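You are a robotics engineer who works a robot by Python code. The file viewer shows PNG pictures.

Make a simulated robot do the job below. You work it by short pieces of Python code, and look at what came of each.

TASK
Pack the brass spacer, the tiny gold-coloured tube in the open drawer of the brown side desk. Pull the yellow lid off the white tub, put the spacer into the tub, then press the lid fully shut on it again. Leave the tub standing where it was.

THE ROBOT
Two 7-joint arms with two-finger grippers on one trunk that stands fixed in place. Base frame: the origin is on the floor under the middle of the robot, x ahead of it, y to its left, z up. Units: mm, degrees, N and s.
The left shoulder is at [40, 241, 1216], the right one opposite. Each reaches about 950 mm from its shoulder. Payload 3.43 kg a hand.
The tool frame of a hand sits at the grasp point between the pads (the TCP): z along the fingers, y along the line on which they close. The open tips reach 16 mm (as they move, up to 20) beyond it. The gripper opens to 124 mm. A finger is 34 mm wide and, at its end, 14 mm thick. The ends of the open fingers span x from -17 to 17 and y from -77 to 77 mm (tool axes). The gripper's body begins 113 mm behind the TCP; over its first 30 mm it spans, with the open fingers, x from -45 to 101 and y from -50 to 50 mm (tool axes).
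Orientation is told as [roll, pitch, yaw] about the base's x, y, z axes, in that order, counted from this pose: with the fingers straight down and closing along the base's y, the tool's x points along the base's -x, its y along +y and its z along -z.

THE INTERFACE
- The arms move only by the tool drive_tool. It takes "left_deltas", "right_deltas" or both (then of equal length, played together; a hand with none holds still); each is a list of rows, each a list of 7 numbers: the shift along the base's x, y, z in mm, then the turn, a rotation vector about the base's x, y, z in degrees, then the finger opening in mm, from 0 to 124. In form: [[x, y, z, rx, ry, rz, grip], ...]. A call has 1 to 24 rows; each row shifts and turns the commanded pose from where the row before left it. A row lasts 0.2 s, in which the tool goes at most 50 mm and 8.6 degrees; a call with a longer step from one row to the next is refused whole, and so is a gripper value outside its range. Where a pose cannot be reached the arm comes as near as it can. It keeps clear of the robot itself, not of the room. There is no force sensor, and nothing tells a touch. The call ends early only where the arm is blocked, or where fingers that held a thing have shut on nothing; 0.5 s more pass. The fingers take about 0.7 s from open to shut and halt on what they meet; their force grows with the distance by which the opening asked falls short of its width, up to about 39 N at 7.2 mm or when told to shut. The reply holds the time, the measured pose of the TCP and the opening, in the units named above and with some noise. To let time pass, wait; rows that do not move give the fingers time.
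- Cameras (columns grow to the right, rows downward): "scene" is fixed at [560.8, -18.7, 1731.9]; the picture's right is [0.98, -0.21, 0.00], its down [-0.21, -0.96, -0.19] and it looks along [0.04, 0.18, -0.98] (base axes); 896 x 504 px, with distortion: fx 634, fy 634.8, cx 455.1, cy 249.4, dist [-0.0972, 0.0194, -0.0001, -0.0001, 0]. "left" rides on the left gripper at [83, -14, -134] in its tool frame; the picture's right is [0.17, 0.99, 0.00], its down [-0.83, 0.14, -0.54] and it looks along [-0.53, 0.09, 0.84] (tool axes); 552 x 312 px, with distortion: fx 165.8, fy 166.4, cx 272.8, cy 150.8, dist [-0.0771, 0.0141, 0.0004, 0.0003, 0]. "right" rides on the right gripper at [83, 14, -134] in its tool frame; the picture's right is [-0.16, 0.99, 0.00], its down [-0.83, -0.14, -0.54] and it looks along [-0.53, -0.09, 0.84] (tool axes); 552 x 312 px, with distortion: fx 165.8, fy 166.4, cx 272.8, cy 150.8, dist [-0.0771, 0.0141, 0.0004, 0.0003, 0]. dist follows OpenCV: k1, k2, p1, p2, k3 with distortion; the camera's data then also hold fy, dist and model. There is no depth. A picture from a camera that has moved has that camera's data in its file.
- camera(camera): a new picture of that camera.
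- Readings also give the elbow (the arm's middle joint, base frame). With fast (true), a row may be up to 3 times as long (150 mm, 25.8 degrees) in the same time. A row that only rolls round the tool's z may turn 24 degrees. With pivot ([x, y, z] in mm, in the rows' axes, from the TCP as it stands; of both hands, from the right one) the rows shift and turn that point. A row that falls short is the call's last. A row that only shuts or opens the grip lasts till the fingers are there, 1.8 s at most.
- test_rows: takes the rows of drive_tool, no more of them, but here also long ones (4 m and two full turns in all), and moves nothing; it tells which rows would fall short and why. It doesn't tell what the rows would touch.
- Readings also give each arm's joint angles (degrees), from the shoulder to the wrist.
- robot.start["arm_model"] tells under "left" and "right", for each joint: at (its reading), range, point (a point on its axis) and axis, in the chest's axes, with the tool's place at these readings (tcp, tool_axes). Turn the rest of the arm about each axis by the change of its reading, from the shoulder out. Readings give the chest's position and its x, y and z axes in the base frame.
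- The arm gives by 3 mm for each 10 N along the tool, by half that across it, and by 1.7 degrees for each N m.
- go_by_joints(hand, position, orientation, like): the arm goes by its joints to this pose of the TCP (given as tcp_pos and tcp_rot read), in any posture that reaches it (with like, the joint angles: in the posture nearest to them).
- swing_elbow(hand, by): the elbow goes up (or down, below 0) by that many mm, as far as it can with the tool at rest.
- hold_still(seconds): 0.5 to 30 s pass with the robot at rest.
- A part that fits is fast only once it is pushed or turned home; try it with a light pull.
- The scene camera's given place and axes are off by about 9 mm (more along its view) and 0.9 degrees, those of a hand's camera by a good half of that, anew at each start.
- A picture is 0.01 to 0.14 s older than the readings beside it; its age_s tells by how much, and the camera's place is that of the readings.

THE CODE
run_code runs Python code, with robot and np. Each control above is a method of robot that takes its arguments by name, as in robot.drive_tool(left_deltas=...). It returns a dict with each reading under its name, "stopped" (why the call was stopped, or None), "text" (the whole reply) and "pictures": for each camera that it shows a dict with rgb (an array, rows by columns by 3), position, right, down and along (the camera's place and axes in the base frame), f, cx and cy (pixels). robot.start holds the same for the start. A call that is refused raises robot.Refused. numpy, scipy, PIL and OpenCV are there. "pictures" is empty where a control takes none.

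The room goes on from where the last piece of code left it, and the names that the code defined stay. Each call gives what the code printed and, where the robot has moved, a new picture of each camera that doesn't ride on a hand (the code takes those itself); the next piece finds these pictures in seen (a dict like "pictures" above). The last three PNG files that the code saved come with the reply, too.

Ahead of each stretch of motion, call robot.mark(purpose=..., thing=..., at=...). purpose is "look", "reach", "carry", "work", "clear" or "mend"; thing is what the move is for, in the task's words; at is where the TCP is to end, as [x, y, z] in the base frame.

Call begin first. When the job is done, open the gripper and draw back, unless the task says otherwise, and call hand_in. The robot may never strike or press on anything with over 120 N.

Request:
begin()

```text
The code runs in /workdir/runs/start0.
time_s: 0.0
left_tcp_pos: [398.4, 288.3, 1127.9]
left_tcp_rot: [0.0, 0.0, 9.0]
left_grip_width: 123.8
left_joint angles: [110.3, 63.6, -85.9, 122.1, -117.4, 130.6, -157.2]
left_elbow: [216.6, 555.7, 1285.4]
right_tcp_pos: [399.8, -115.7, 1069.6]
right_tcp_rot: [0.2, 0.1, 8.6]
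right_grip_width: 123.8
right_joint angles: [100.1, 38.0, -83.9, 122.1, -116.4, 118.2, -143.2]
right_elbow: [340.2, -444.7, 1272.1]
chest position: [0.2, -1.8, 1215.0]
chest axes: [[1.0, 0.0, 0.0], [0.0, 1.0, 0.0], [0.0, 0.0, 1.0]]
at 0 s; pictures: scene
```

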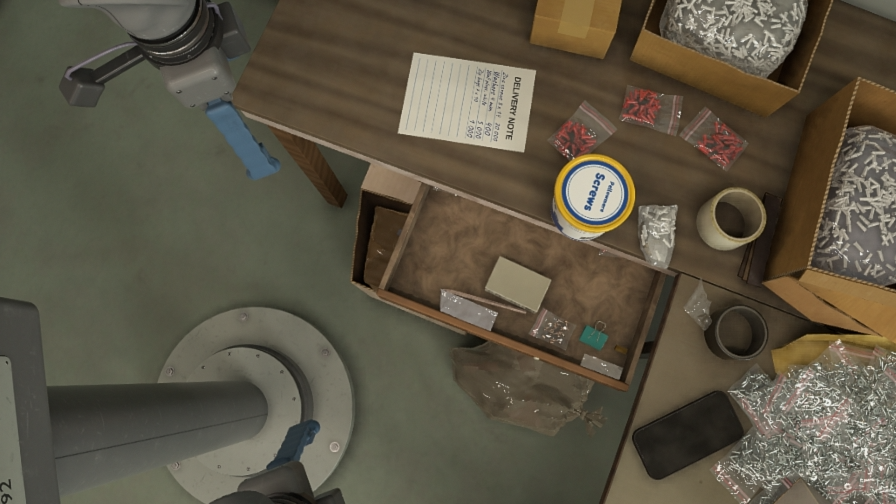

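```python
import cv2, json
from PIL import Image
print(robot.start.keys())
print(robot.start['text'])
print(json.dumps(robot.start['arm_model'],default=lambda o:np.array(o).tolist()))
P={}
for c in ['scene','left','right']:
    r=robot.camera(camera=c); P[c]=r['pictures'][c]
    print({k:v for k,v in P[c].items() if k!='rgb'})
def save(p,name,box=None,s=1):
    im=Image.fromarray(p['rgb'] if isinstance(p,dict) else p)
    if box: im=im.crop(box)
    im=im.resize((int(im.width*s),int(im.height*s)),Image.LANCZOS); im.save(name)
save(P['scene'],'a.png',(480,130,720,410),4)
save(P['left'],'l.png',None,2);save(P['right'],'r.png',None,2)
```

```text
dict_keys(['stopped', 'text', 'time_s', 'left_tcp_pos', 'left_tcp_rot', 'left_grip_width', 'left_joint angles', 'left_elbow', 'right_tcp_pos', 'right_tcp_rot', 'right_grip_width', 'right_joint angles', 'right_elbow', 'chest position', 'chest axes', 'pictures', 'arm_model'])
time_s: 0.0
left_tcp_pos: [398.4, 288.3, 1127.9]
left_tcp_rot: [0.0, 0.0, 9.0]
left_grip_width: 123.8
left_joint angles: [110.3, 63.6, -85.9, 122.1, -117.4, 130.6, -157.2]
left_elbow: [216.6, 555.7, 1285.4]
right_tcp_pos: [399.8, -115.7, 1069.6]
right_tcp_rot: [0.2, 0.1, 8.6]
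right_grip_width: 123.8
right_joint angles: [100.1, 38.0, -83.9, 122.1, -116.4, 118.2, -143.2]
right_elbow: [340.2, -444.7, 1272.1]
chest position: [0.2, -1.8, 1215.0]
chest axes: [[1.0, 0.0, 0.0], [0.0, 1.0, 0.0], [0.0, 0.0, 1.0]]
{"left": {"at": [110.32, 63.62, -85.87, 122.1, -117.39, 130.56, -157.22], "range": [[-66.0, 170.0], [-23.0, 147.0], [-147.0, 147.0], [2.0, 144.0], [-164.0, 164.0], [-164.0, 164.0], [-172.0, 172.0]], "point": [[40.0, 168.3, 0.0], [40.0, 241.2, 0.0], [85.8, 339.7, 17.0], [218.0, 555.5, 68.3], [292.3, 481.2, 104.0], [398.0, 288.6, 157.9], [398.0, 288.5, 102.9]], "axis": [[0.0, -1.0, 0.0], [-0.3473, 0.0, 0.9377], [-0.4167, -0.8958, -0.1543], [0.4069, -0.032, -0.9129], [-0.4672, 0.8515, -0.238], [0.2079, 0.841, 0.4995], [0.0001, 0.0008, 1.0]], "slides": [false, false, false, false, false, false, false], "tcp": [397.9, 288.4, -87.1], "tool_axes": [[-0.988, -0.1546, 0.0002], [-0.1546, 0.988, -0.0008], [-0.0001, -0.0008, -1.0]]}, "right": {"at": [100.13, 37.97, -83.92, 122.14, -116.45, 118.21, -143.22], "range": [[-66.0, 170.0], [-23.0, 147.0], [-147.0, 147.0], [2.0, 144.0], [-164.0, 164.0], [-164.0, 164.0], [-172.0, 172.0]], "point": [[40.0, -168.4, 0.0], [40.0, -241.3, 0.0], [125.3, -308.9, 15.2], [342.5, -442.1, 57.4], [381.4, -339.8, 75.8], [399.8, -115.6, 99.7], [399.7, -115.5, 44.7]], "axis": [[0.0, -1.0, 0.0], [0.1759, 0.0, -0.9844], [0.7761, -0.6152, 0.1386], [-0.239, -0.0835, 0.9674], [0.0813, 0.9911, 0.1056], [-0.6173, 0.6085, -0.4987], [-0.001, 0.0014, -1.0]], "slides": [false, false, false, false, false, false, false], "tcp": [399.5, -115.2, -145.3], "tool_axes": [[-0.9886, -0.1503, 0.0008], [-0.1503, 0.9886, 0.0016], [-0.001, 0.0014, -1.0]]}}
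{'position': array([ 560.8,  -18.7, 1731.9]), 'right': array([ 0.9777, -0.2099,  0.    ]), 'down': array([-0.2062, -0.9604, -0.1872]), 'along': array([ 0.0393,  0.183 , -0.9823]), 'f': 634.0, 'cx': 455.1, 'cy': 249.4, 'fy': 634.8, 'dist': array([-0.0972,  0.0194, -0.0001, -0.0001,  0.    ]), 'model': 'radial', 'age_s': 0.051}
{'position': array([ 318.5,  262.2, 1264. ]), 'right': array([-3.151e-01,  9.491e-01, -1.000e-04]), 'down': array([0.8002, 0.2657, 0.5376]), 'along': array([ 0.5103,  0.1693, -0.8432]), 'f': 165.8, 'cx': 272.8, 'cy': 150.8, 'fy': 166.4, 'dist': array([-0.0771,  0.0141,  0.0004,  0.0003,  0.    ]), 'model': 'radial', 'age_s': 0.042}
{'position': array([ 314.8, -114.2, 1205.1]), 'right': array([1.650e-02, 9.999e-01, 8.000e-04]), 'down': array([ 0.8425, -0.0143,  0.5384]), 'along': array([ 0.5384, -0.0082, -0.8426]), 'f': 165.8, 'cx': 272.8, 'cy': 150.8, 'fy': 166.4, 'dist': array([-0.0771,  0.0141,  0.0004,  0.0003,  0.    ]), 'model': 'radial', 'age_s': 0.031}
at 0 s; pictures: a.png, l.png, r.png
```

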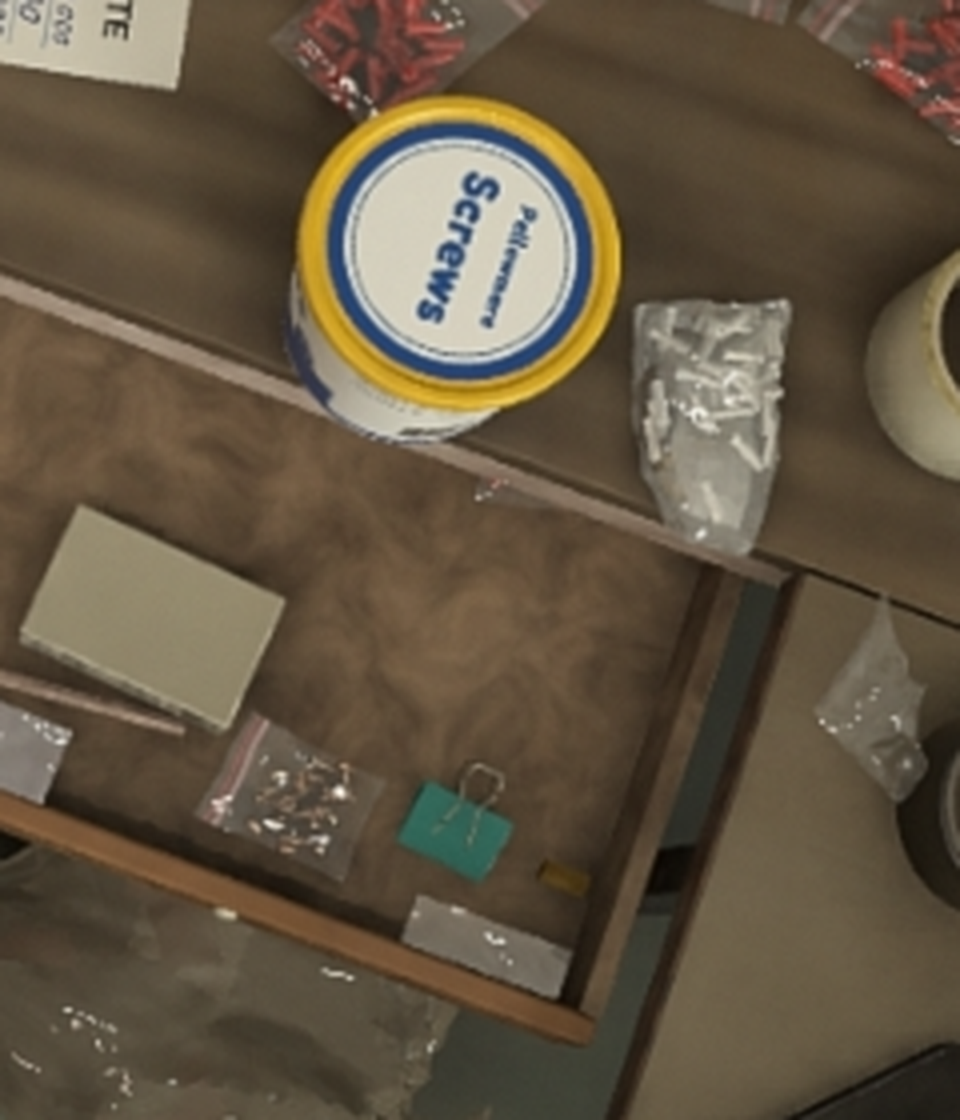

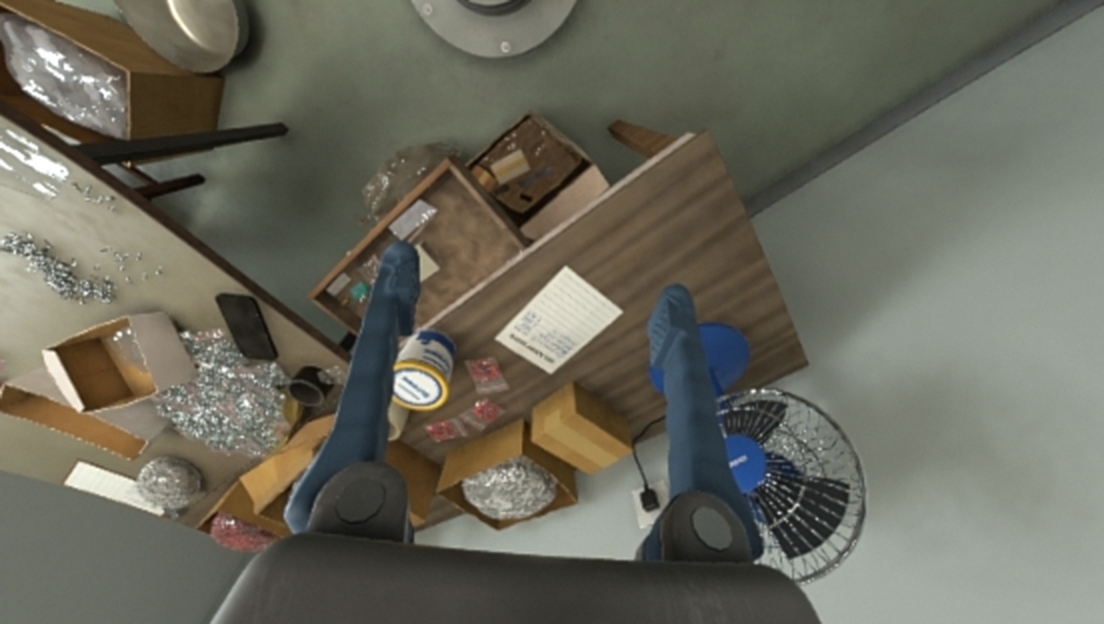

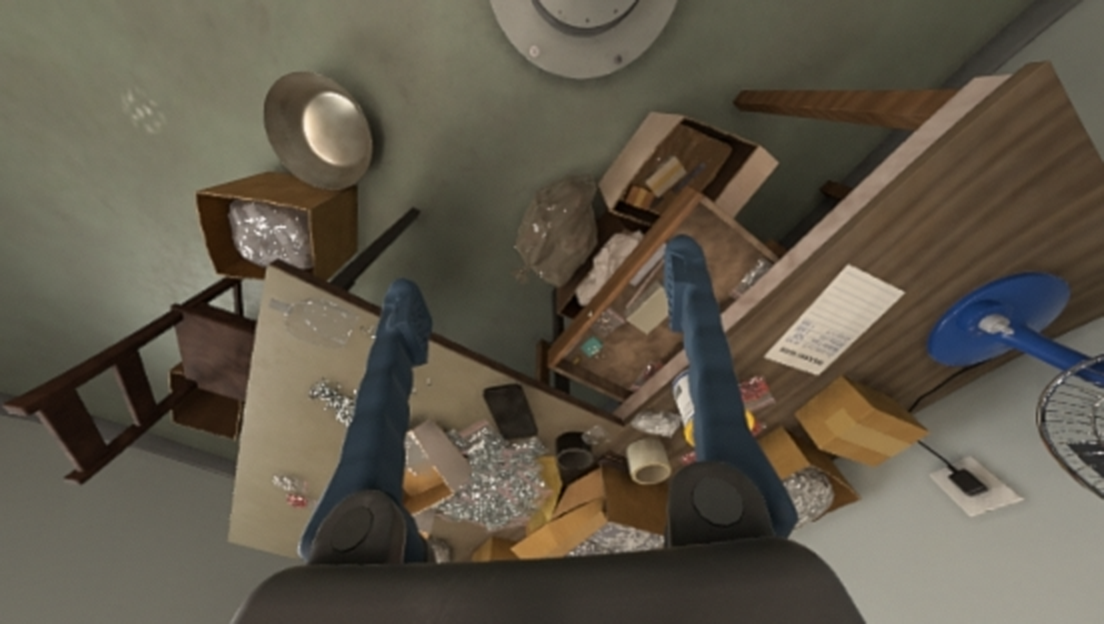

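```python
from scipy.spatial.transform import Rotation as Rot
from scipy.optimize import least_squares
np.set_printoptions(precision=2,suppress=True)
def Kd(p): return np.array([[p['f'],0,p['cx']],[0,p['fy'],p['cy']],[0,0,1.]]),np.array(p['dist'],float)
def ray(p,uv):
    K,d=Kd(p)
    n=cv2.undistortPointsIter(np.array([[uv]],float),K,d,None,None,(3,100,1e-9))[0,0]
    v=n[0]*np.array(p['right'])+n[1]*np.array(p['down'])+np.array(p['along'])
    return np.array(p['position'],float),v/np.linalg.norm(v)
def onz(p,uv,z):
    o,v=ray(p,uv); return o+v*(z-o[2])/v[2]
def proj(p,X):
    X=np.atleast_2d(np.array(X,float))-np.array(p['position'])
    c=np.stack([X@np.array(p['right']),X@np.array(p['down']),X@np.array(p['along'])],1)
    K,d=Kd(p)
    return cv2.projectPoints(c,np.zeros(3),np.zeros(3),K,d)[0][:,0]
def tri(obs):
    A=np.zeros((3,3));b=np.zeros(3)
    for p,uv in obs:
        o,v=ray(p,uv);M=np.eye(3)-np.outer(v,v);A+=M;b+=M@o
    X=np.linalg.solve(A,b)
    return X,[ (proj(p,X)[0]-np.array(uv)).round(1) for p,uv in obs]
def crop(p,name,box,s,grid=10,pts=None):
    from PIL import ImageDraw
    im=Image.fromarray(p['rgb']).crop(box); im=im.resize((im.width*s,im.height*s),Image.BICUBIC)
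    d=ImageDraw.Draw(im)
    for u in range(-(-box[0]//grid)*grid,box[2],grid):
        x=(u-box[0]+.5)*s; d.line([(x,0),(x,7)],fill='cyan'); d.text((x+1,7),str(u),fill='cyan')
    for v in range(-(-box[1]//grid)*grid,box[3],grid):
        y=(v-box[1]+.5)*s; d.line([(0,y),(7,y)],fill='cyan'); d.text((8,y-4),str(v),fill='cyan')
    if pts is not None:
        for u,v in pts:
            x=(u-box[0]+.5)*s;y=(v-box[1]+.5)*s; d.ellipse([x-1,y-1,x+1,y+1],fill='magenta')
    im.save(name)
crop(P['left'],'l.png',(140,60,330,220),6)
crop(P['right'],'r.png',(265,85,465,250),6)
crop(P['scene'],'s.png',(360,40,700,410),3,20)
```

```text
at 0 s; pictures: l.png, r.png, s.png
```

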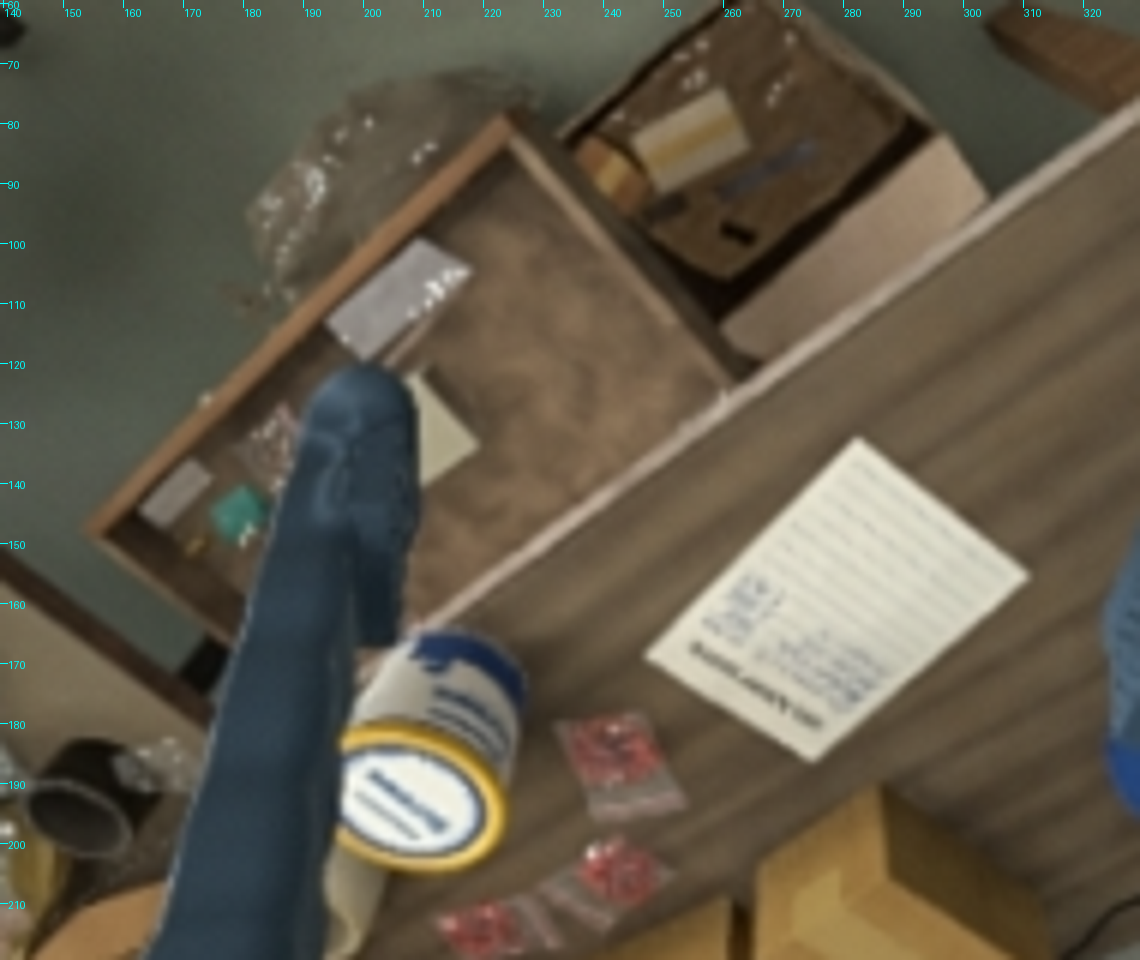

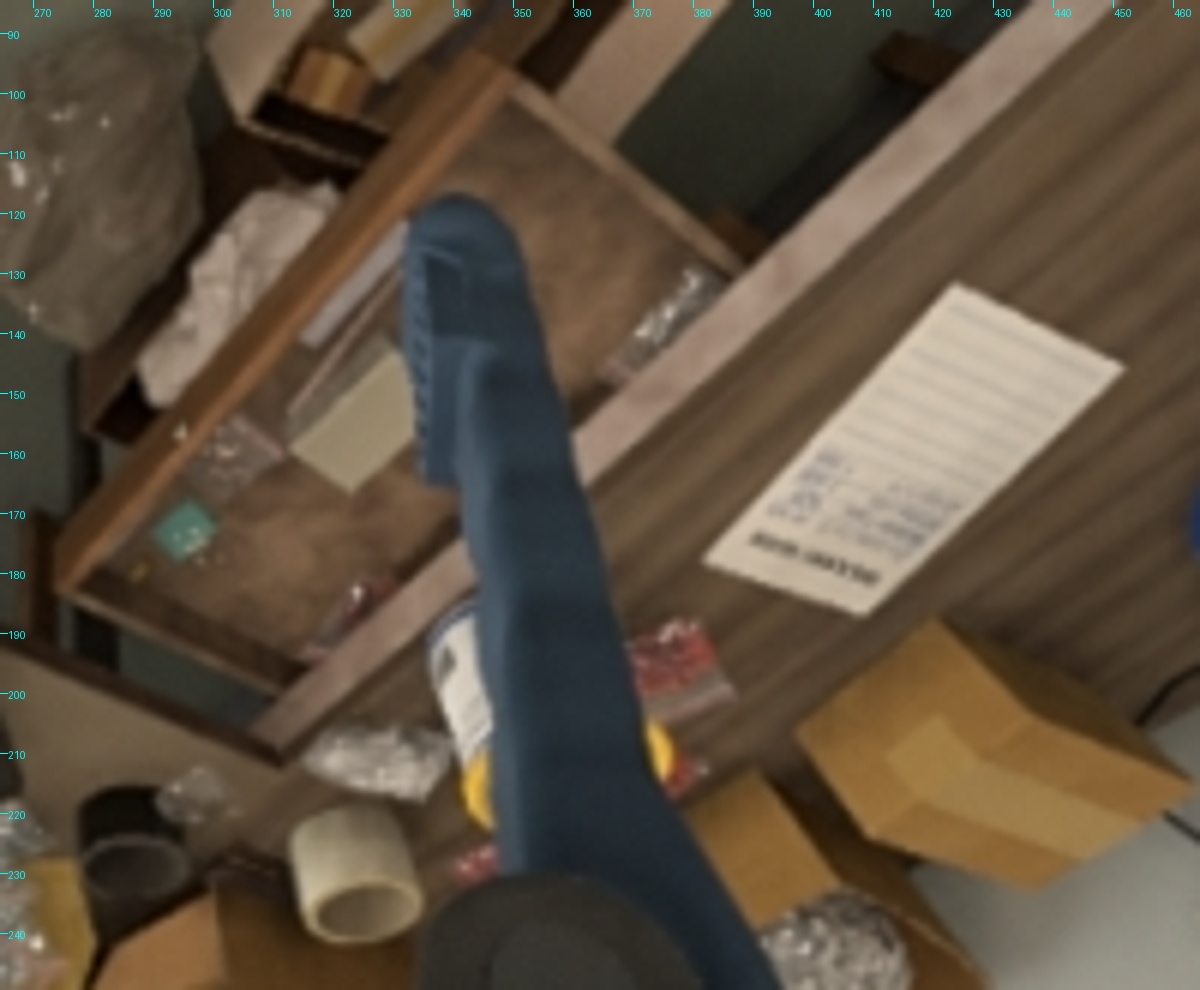

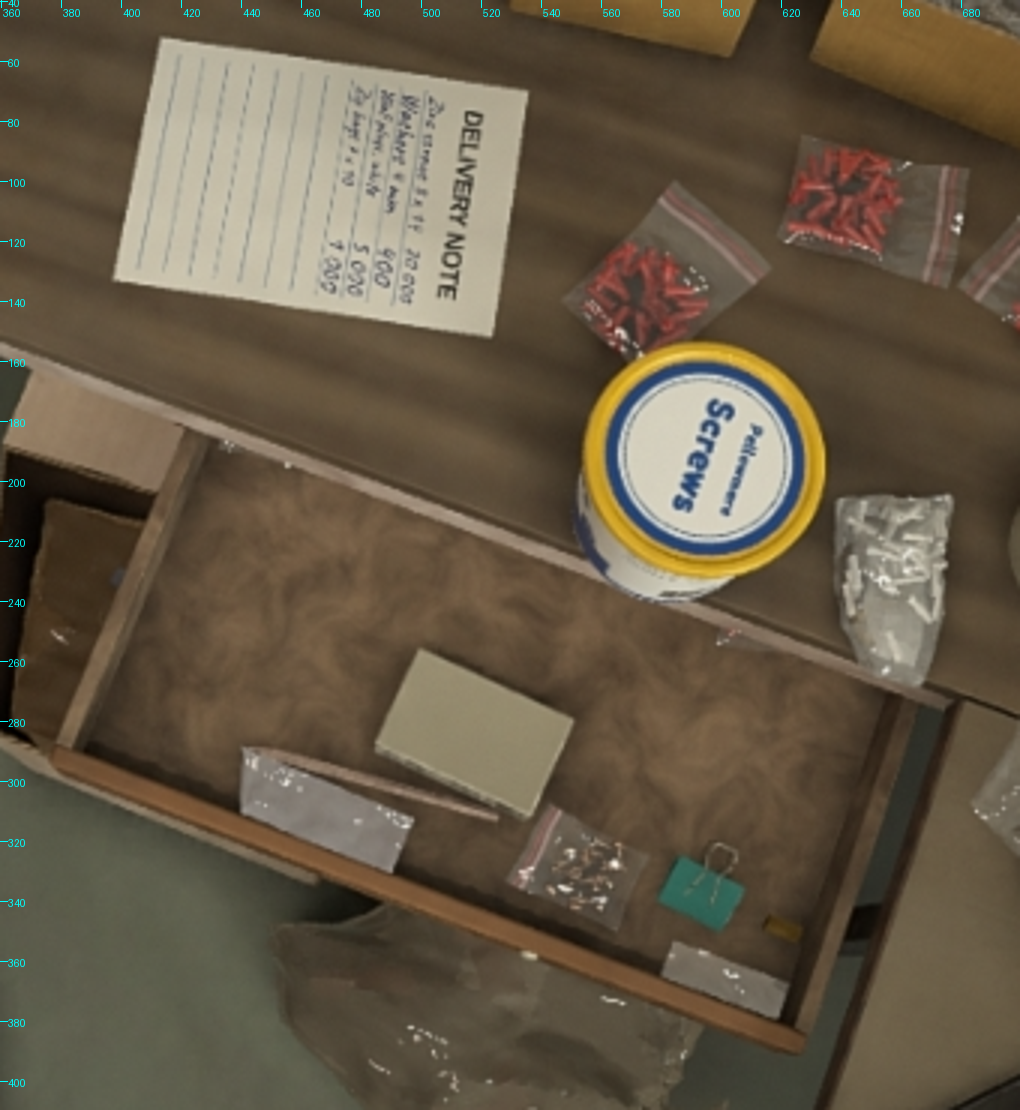

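```python
S0,L0,R0=P['scene'],P['left'],P['right']
def px(box,s,x,y): return (box[0]+x/s-.5,box[1]+y/s-.5)
bl=(140,60);br=(265,85);bs=(360,40)
F={
'p1':[(S0,px(bs,3,114,279)),(L0,px(bl,6,858,435)),(R0,px(br,6,955,281))],
'p2':[(S0,px(bs,3,160,37)),(L0,px(bl,6,1032,576)),(R0,px(br,6,1128,368))],
'p3':[(S0,px(bs,3,528,91)),(L0,px(bl,6,812,764)),(R0,px(br,6,864,616))],
'p4':[(S0,px(bs,3,492,337)),(L0,px(bl,6,642,657)),(R0,px(br,6,701,561))],
'spacer':[(S0,px(bs,3,783,928)),(L0,px(bl,6,197,545)),(R0,px(br,6,140,572))],
'clip':[(S0,px(bs,3,702,893)),(L0,px(bl,6,239,514)),(R0,px(br,6,186,531))],
'padc':[(S0,px(bs,3,574,719)),(R0,px(br,6,352,495))],
'padd':[(S0,px(bs,3,421,648)),(L0,px(bl,6,481,445))],
'drR':[(S0,px(bs,3,803,1053)),(L0,px(bl,6,82,531)),(R0,px(br,6,54,584))],
'drL':[(S0,px(bs,3,51,766)),(L0,px(bl,6,503,112)),(R0,px(br,6,499,68))],
'lid':[(S0,px(bs,3,705,458)),(L0,px(bl,6,410,803))],
'deskc':[(S0,(232.5,104)),(L0,(353.3,64.5)),(R0,(524,30.3))],
}
for k,o in F.items(): print(k,*tri(o))
crop(S0,'s.png',(540,140,650,250),9)
crop(S0,'s2.png',(570,310,670,400),10)
crop(S0,'s3.png',(200,70,300,170),8)
```

```text
p1 [547.54 376.35 742.03] [array([-0.4,  1. ]), array([ 0.7, -0.5]), array([-0.3,  1.1])]
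p2 [601.92 512.52 746.01] [array([0.3, 0.8]), array([ 0.6, -0.8]), array([0., 1.])]
p3 [797.84 434.07 746.63] [array([0.6, 2. ]), array([ 0.8, -0.7]), array([0.4, 1.1])]
p4 [743.18 296.42 745.82] [array([0.2, 2.3]), array([ 0.9, -0.5]), array([0.3, 1. ])]
spacer [845.57 -50.56 631.13] [array([-0.6,  3.6]), array([1. , 0.2]), array([0.4, 0.6])]
clip [804.4  -18.85 632.28] [array([-0.7,  2.4]), array([0.8, 0. ]), array([0.1, 0.7])]
padc [755.46  95.97 648.7 ] [array([0.5, 0.7]), array([ 0.3, -0.1])]
padd [675.41 152.73 659.88] [array([-0.5,  1.1]), array([0.3, 0.4])]
drR [ 830.59 -118.14  663.36] [array([-1. ,  3.3]), array([ 1.3, -0.4]), array([0.2, 1.3])]
drL [455.77 130.48 660.72] [array([-0.2,  1.1]), array([ 0.5, -0.3]), array([0.1, 0.7])]
lid [808.55 182.51 856.59] [array([-0.3,  1.2]), array([0.3, 0.3])]
deskc [280.07 492.93 742.23] [array([-3. , -1.4]), array([-0.2, -0.7]), array([-4. ,  3.3])]
at 0 s; pictures: s.png, s2.png, s3.png
```

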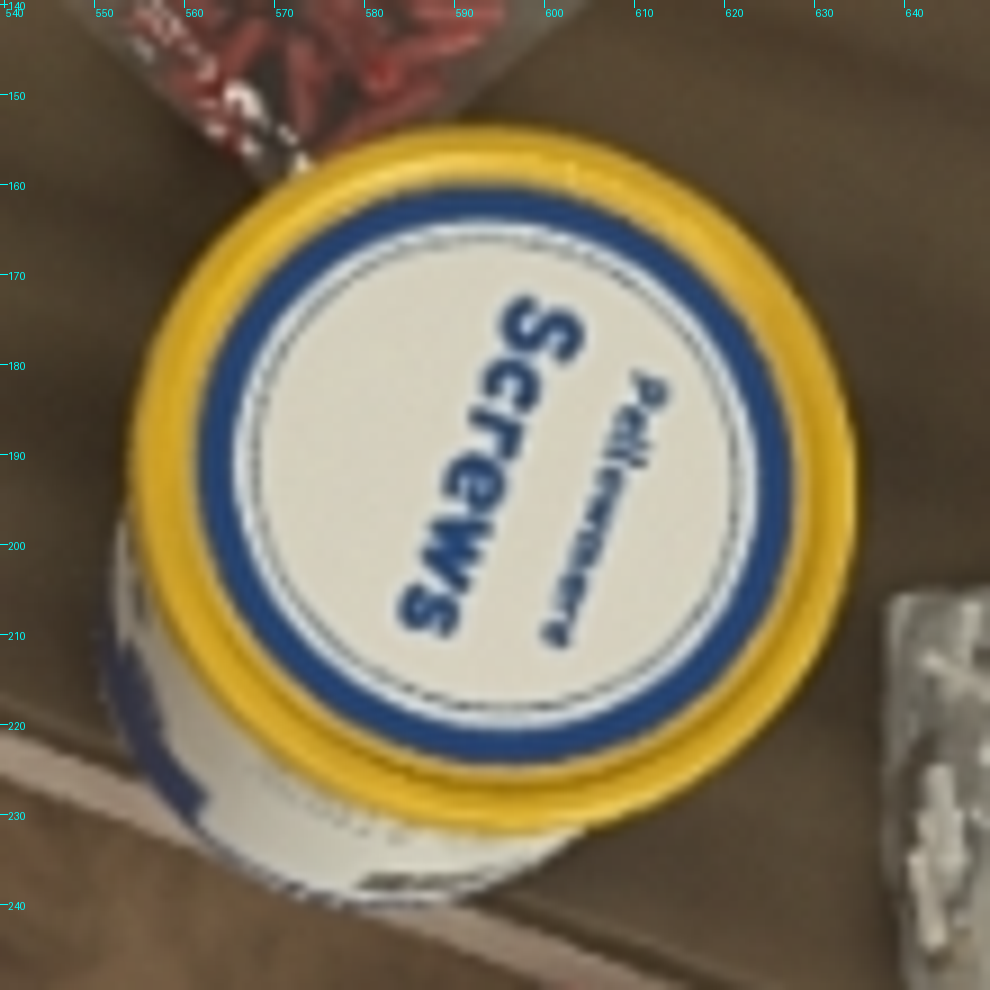

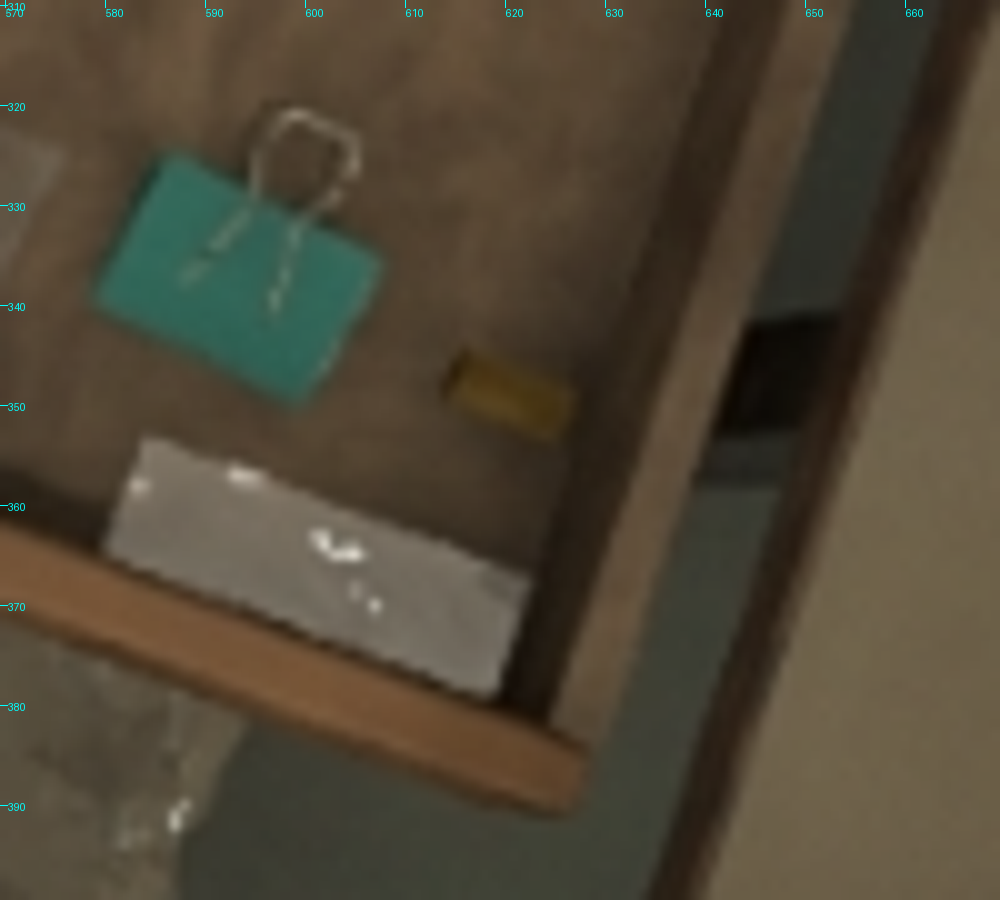

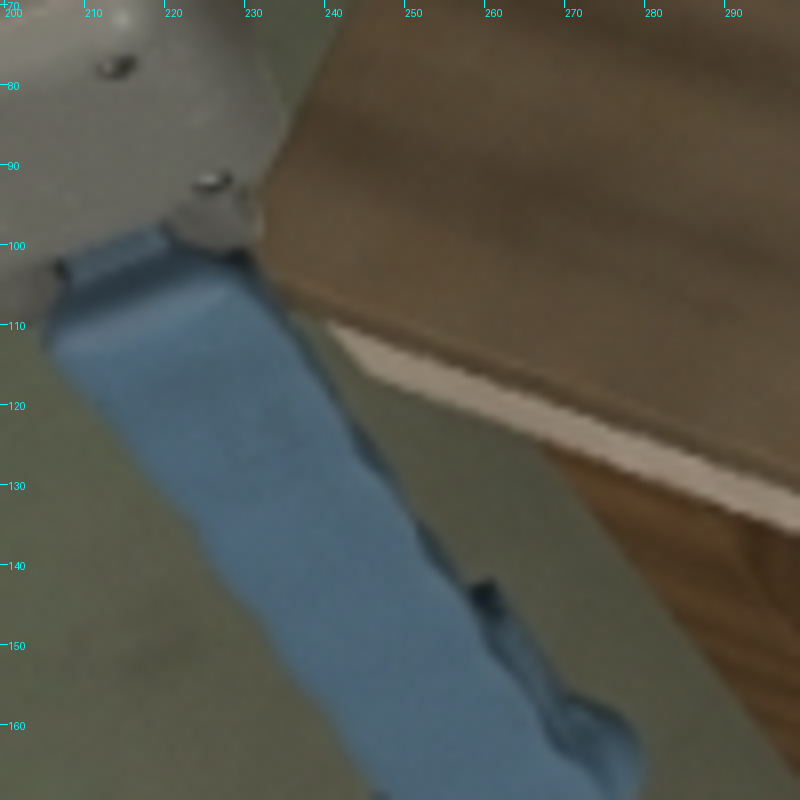

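```python
R00=np.diag([-1.,1,-1])
def Rrpy(rpy): return Rot.from_euler('xyz',rpy,degrees=True).as_matrix()@R00
def rpyR(R): return Rot.from_matrix(R@R00).as_euler('xyz',degrees=True)
st=robot.start
def pose(h,s=None):
    s=s or st; return np.array(s[h+'_tcp_pos'],float),Rrpy(s[h+'_tcp_rot'])
def test(h,way,g=100):
    p,R=pose(h);rows=[]
    for q,Q in way:
        rows.append([*(np.array(q)-p),*Rot.from_matrix(Q@R.T).as_rotvec(degrees=True),g]);p,R=np.array(q,float),Q
    r=robot.test_rows(**{h+'_deltas':[[float(x) for x in r] for r in rows]});return r
for pit in [0,-30,-45,-55]:
    r=test('right',[((845,-50,640),Rrpy([0,pit,13]))]);print(pit,r['text'])
for pit in [0,-30]:
    r=test('left',[((808,182,850),Rrpy([0,pit,0]))]);print(pit,r['text'])
print(r.keys())
```

```text
0 right hand would fall short: row 1 (row 1: joint 7 at its end (1 is at the shoulder); short by 257.0 mm and 2.0 degrees; no clear posture reaches the last pose from here)
-30 right hand would fall short: row 1 (row 1: joint 7 at its end (1 is at the shoulder); short by 117.0 mm and 6.0 degrees; no clear posture reaches the last pose from here)
-45 right hand would fall short: row 1 (row 1: the arm is stretched; short by 75.0 mm and 5.0 degrees; no clear posture reaches the last pose from here)
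-55 right hand would fall short: row 1 (row 1: the arm is stretched; short by 64.0 mm and 5.0 degrees; no clear posture reaches the last pose from here)
0 left hand would fall short: row 1 (row 1: joint 7 at its end (1 is at the shoulder); short by 157.0 mm and 3.0 degrees; no clear posture reaches the last pose from here)
-30 every row is in reach
dict_keys(['stopped', 'text', 'every row is in reach', 'pictures'])
at 0 s; pictures: scene
```

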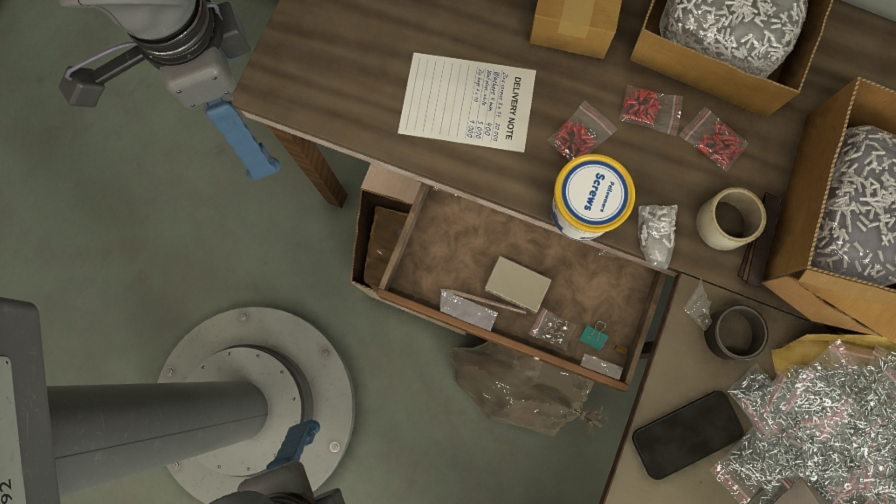

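```python
def avg(c,n=8):
    ps=[robot.camera(camera=c)['pictures'][c] for i in range(n)]
    p=dict(ps[0]); p['rgbf']=np.mean([q['rgb'].astype(float) for q in ps],0); p['rgb']=p['rgbf'].round().astype(np.uint8)
    for k in ['position','right','down','along']: p[k]=np.mean([q[k] for q in ps],0)
    return p
S0=avg('scene');L0=avg('left');R0=avg('right')
def bright(p,g=1.6):
    q=dict(p);q['rgb']=np.clip(p.get('rgbf',p['rgb'].astype(float))*g,0,255).astype(np.uint8);return q
crop(bright(S0),'s.png',(365,170,685,400),4,20)
crop(bright(R0),'r.png',(268,90,400,210),8,10)
crop(bright(L0),'l.png',(150,72,270,175),9,10)
```

```text
at 0 s; pictures: s.png, r.png, l.png
```

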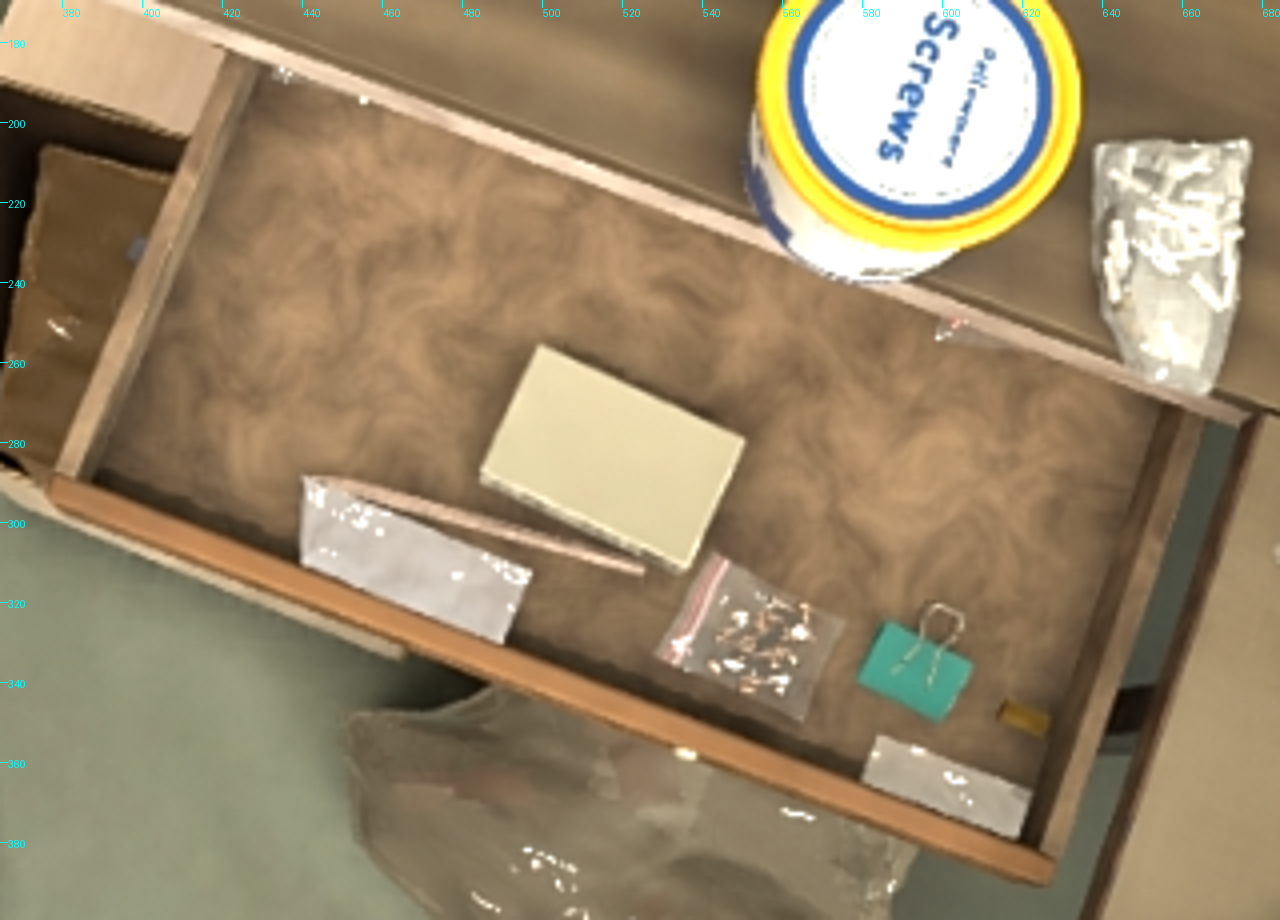

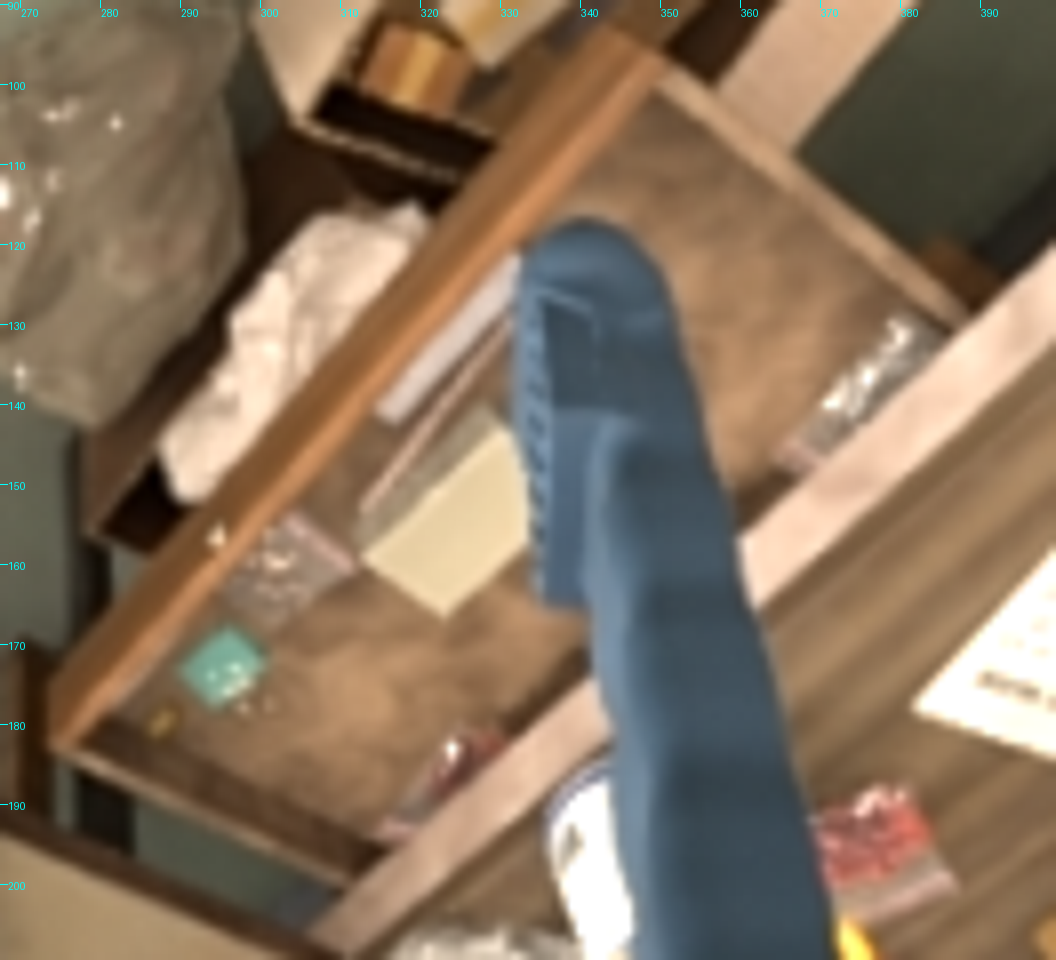

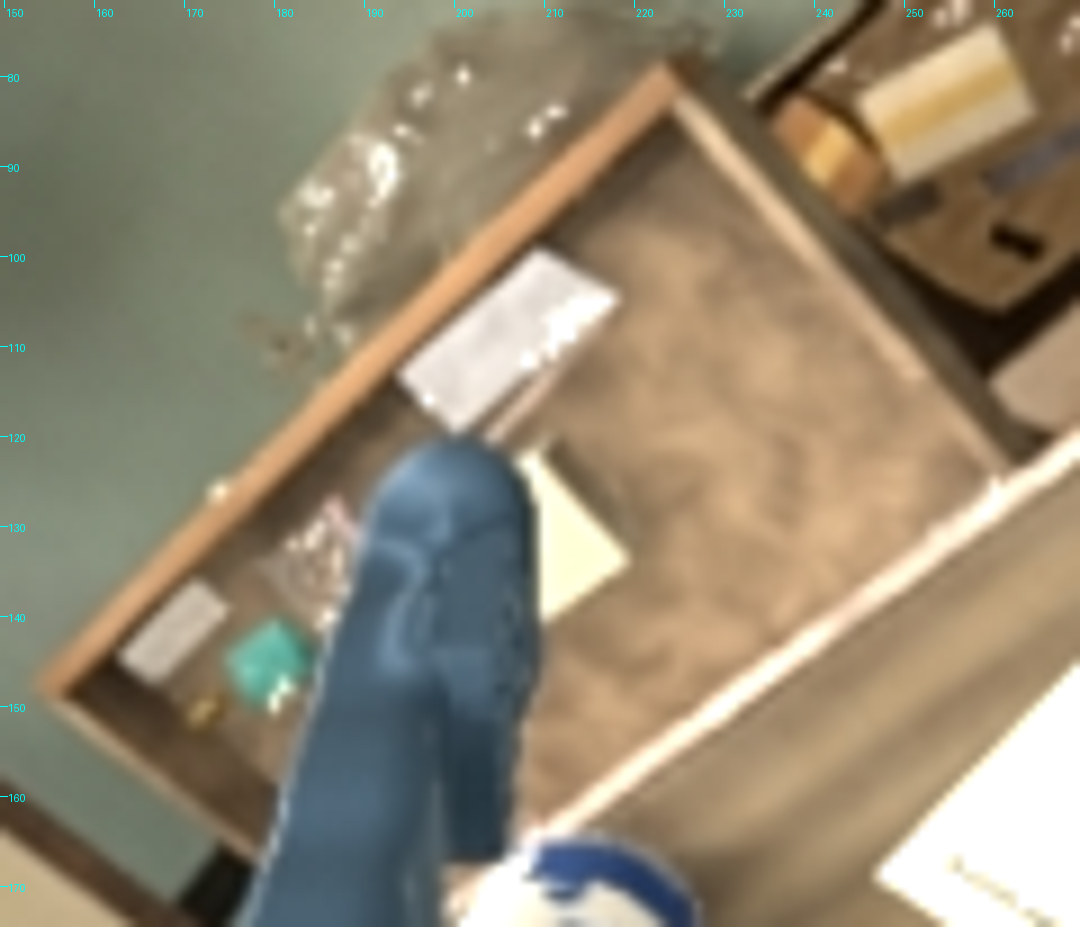

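```python
print(tri([(S0,(535.8,357.7)),(L0,(173.8,126)),(R0,(294.7,156.5))]))
print(tri([(S0,(535.8,357.7)),(L0,(173.8,126))]))
print(tri([(S0,(535.8,357.7)),(R0,(294.7,156.5))]))
print(tri([(L0,(173.8,126)),(R0,(294.7,156.5))]))
crop(bright(S0,1.3),'s.png',(490,325,580,385),12,10)
crop(bright(S0,2.6),'s2.png',(600,335,645,370),22,5)
crop(bright(R0,1.7),'r.png',(230,20,552,300),4,20)
```

```text
(array([695.21, -31.2 , 660.6 ]), [array([-0.5,  2.4]), array([ 0.8, -0.2]), array([0.3, 0.9])])
(array([694.34, -29.27, 668.18]), [array([-0.8,  1.3]), array([0.4, 0.5])])
(array([698.99, -29.23, 648.49]), [array([0.5, 0.8]), array([ 0.4, -0.1])])
(array([693.07, -32.82, 662.38]), [array([ 0.2, -0.6]), array([-0. ,  0.7])])
at 0 s; pictures: s.png, s2.png, r.png
```

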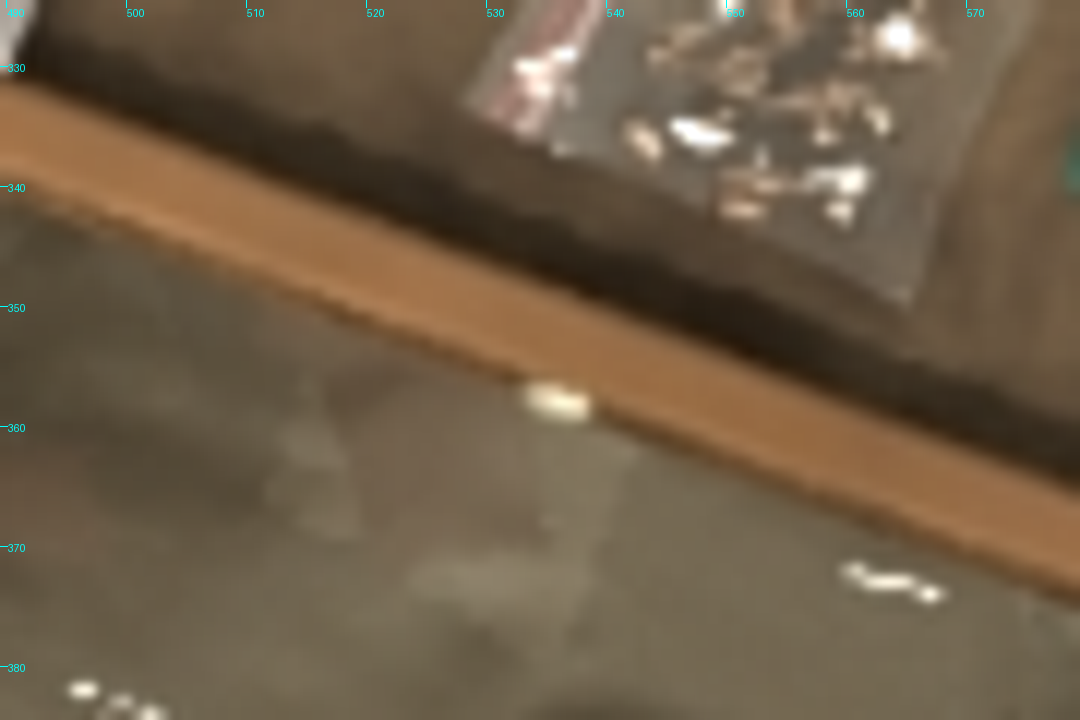

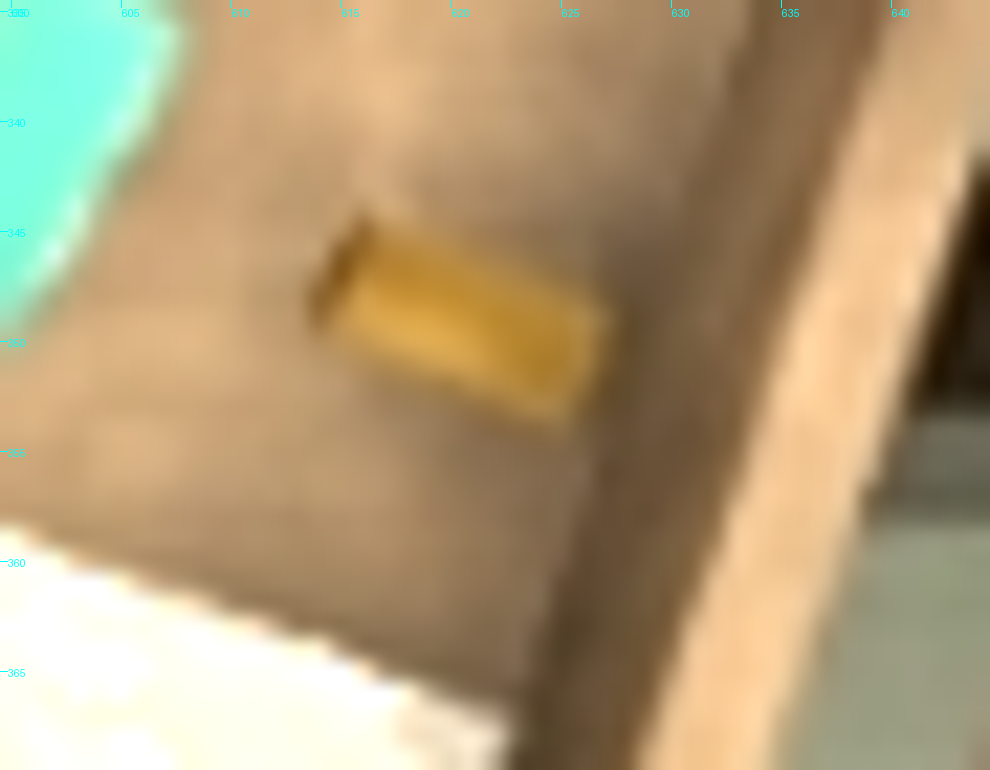

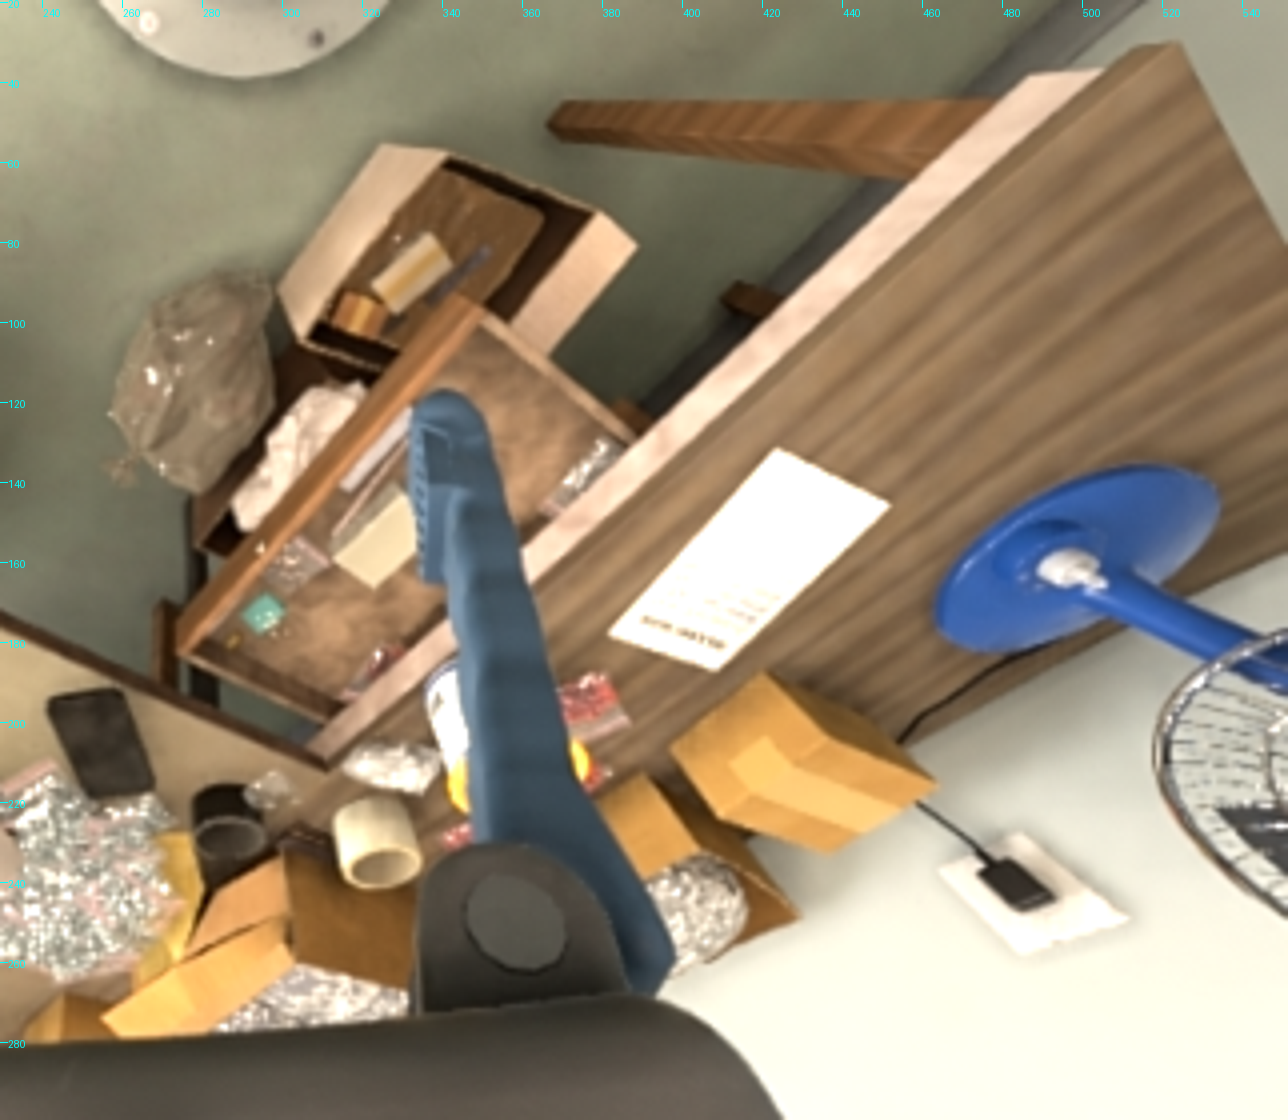

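```python
a=onz(S0,(378,289),662);b=onz(S0,(628,384),662);print(a,b)
U=(b-a)/np.linalg.norm(b-a);V=np.array([-U[1],U[0],0]);print(U,V,np.degrees(np.arctan2(U[1],U[0])))
O=np.array([845.,-50,0])
def uvz(X): X=np.array(X,float)-O; return np.array([X@U,X@V,X[2]])
def W(u,v,z): return O+u*U+v*V+np.array([0,0,z])
def ortho(p,z,ur=(-460,80),vr=(-100,340),s=2,g=1.6):
    from PIL import ImageDraw
    us=np.arange(ur[0],ur[1],1/s);vs=np.arange(vr[1],vr[0],-1/s)
    uu,vv=np.meshgrid(us,vs);X=O+uu[...,None]*U+vv[...,None]*V+np.array([0,0,z])
    Xc=X-np.array(p['position']);d=Xc@np.array(p['along']);x=Xc@np.array(p['right'])/d;y=Xc@np.array(p['down'])/d
    k1,k2,p1,p2,k3=p['dist'];r2=x*x+y*y;k=1+k1*r2+k2*r2*r2
    mx=(x*k+2*p1*x*y+p2*(r2+2*x*x))*p['f']+p['cx'];my=(y*k+p1*(r2+2*y*y)+2*p2*x*y)*p['fy']+p['cy']
    mx[d<=0]=-10
    im=Image.fromarray(cv2.remap(bright(p,g)['rgb'],mx.astype('f'),my.astype('f'),cv2.INTER_CUBIC))
    dr=ImageDraw.Draw(im);gs=50 if s<4 else 10
    for u in range(-(-int(ur[0])//gs)*gs,int(ur[1]),gs):
        dr.text(((u-ur[0])*s+2,0),str(u),fill='cyan')
        for v in range(-(-int(vr[0])//gs)*gs,int(vr[1]),gs):
            x,y=(u-ur[0])*s,(vr[1]-v)*s;dr.line([(x-2,y),(x+2,y)],fill='cyan');dr.line([(x,y-2),(x,y+2)],fill='cyan')
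    for v in range(-(-int(vr[0])//gs)*gs,int(vr[1]),gs): dr.text((0,(vr[1]-v)*s-5),str(v),fill='cyan')
    return im
for n,p in [('s',S0),('l',L0),('r',R0)]: ortho(p,626).save(n+'.png')
print(uvz(onz(L0,(353.3,64.5),745)),uvz(onz(L0,(404,182),745)),uvz(onz(S0,(500,209),745)),uvz([808.5,182.5,857]),uvz([40,-241,1216]),uvz([40,241,1216]))
```

```text
[461.03 141.19 662.  ] [ 837.94 -103.44  662.  ]
[ 0.84 -0.54  0.  ] [0.54 0.84 0.  ] -32.98470339892051
[-768.31  149.18  745.  ] [-759.11  727.04  745.  ] [-278.54  134.55  745.  ] [-157.19  175.15  857.  ] [-571.26 -598.47 1216.  ] [-833.67 -194.16 1216.  ]
at 0 s; pictures: s.png, l.png, r.png
```

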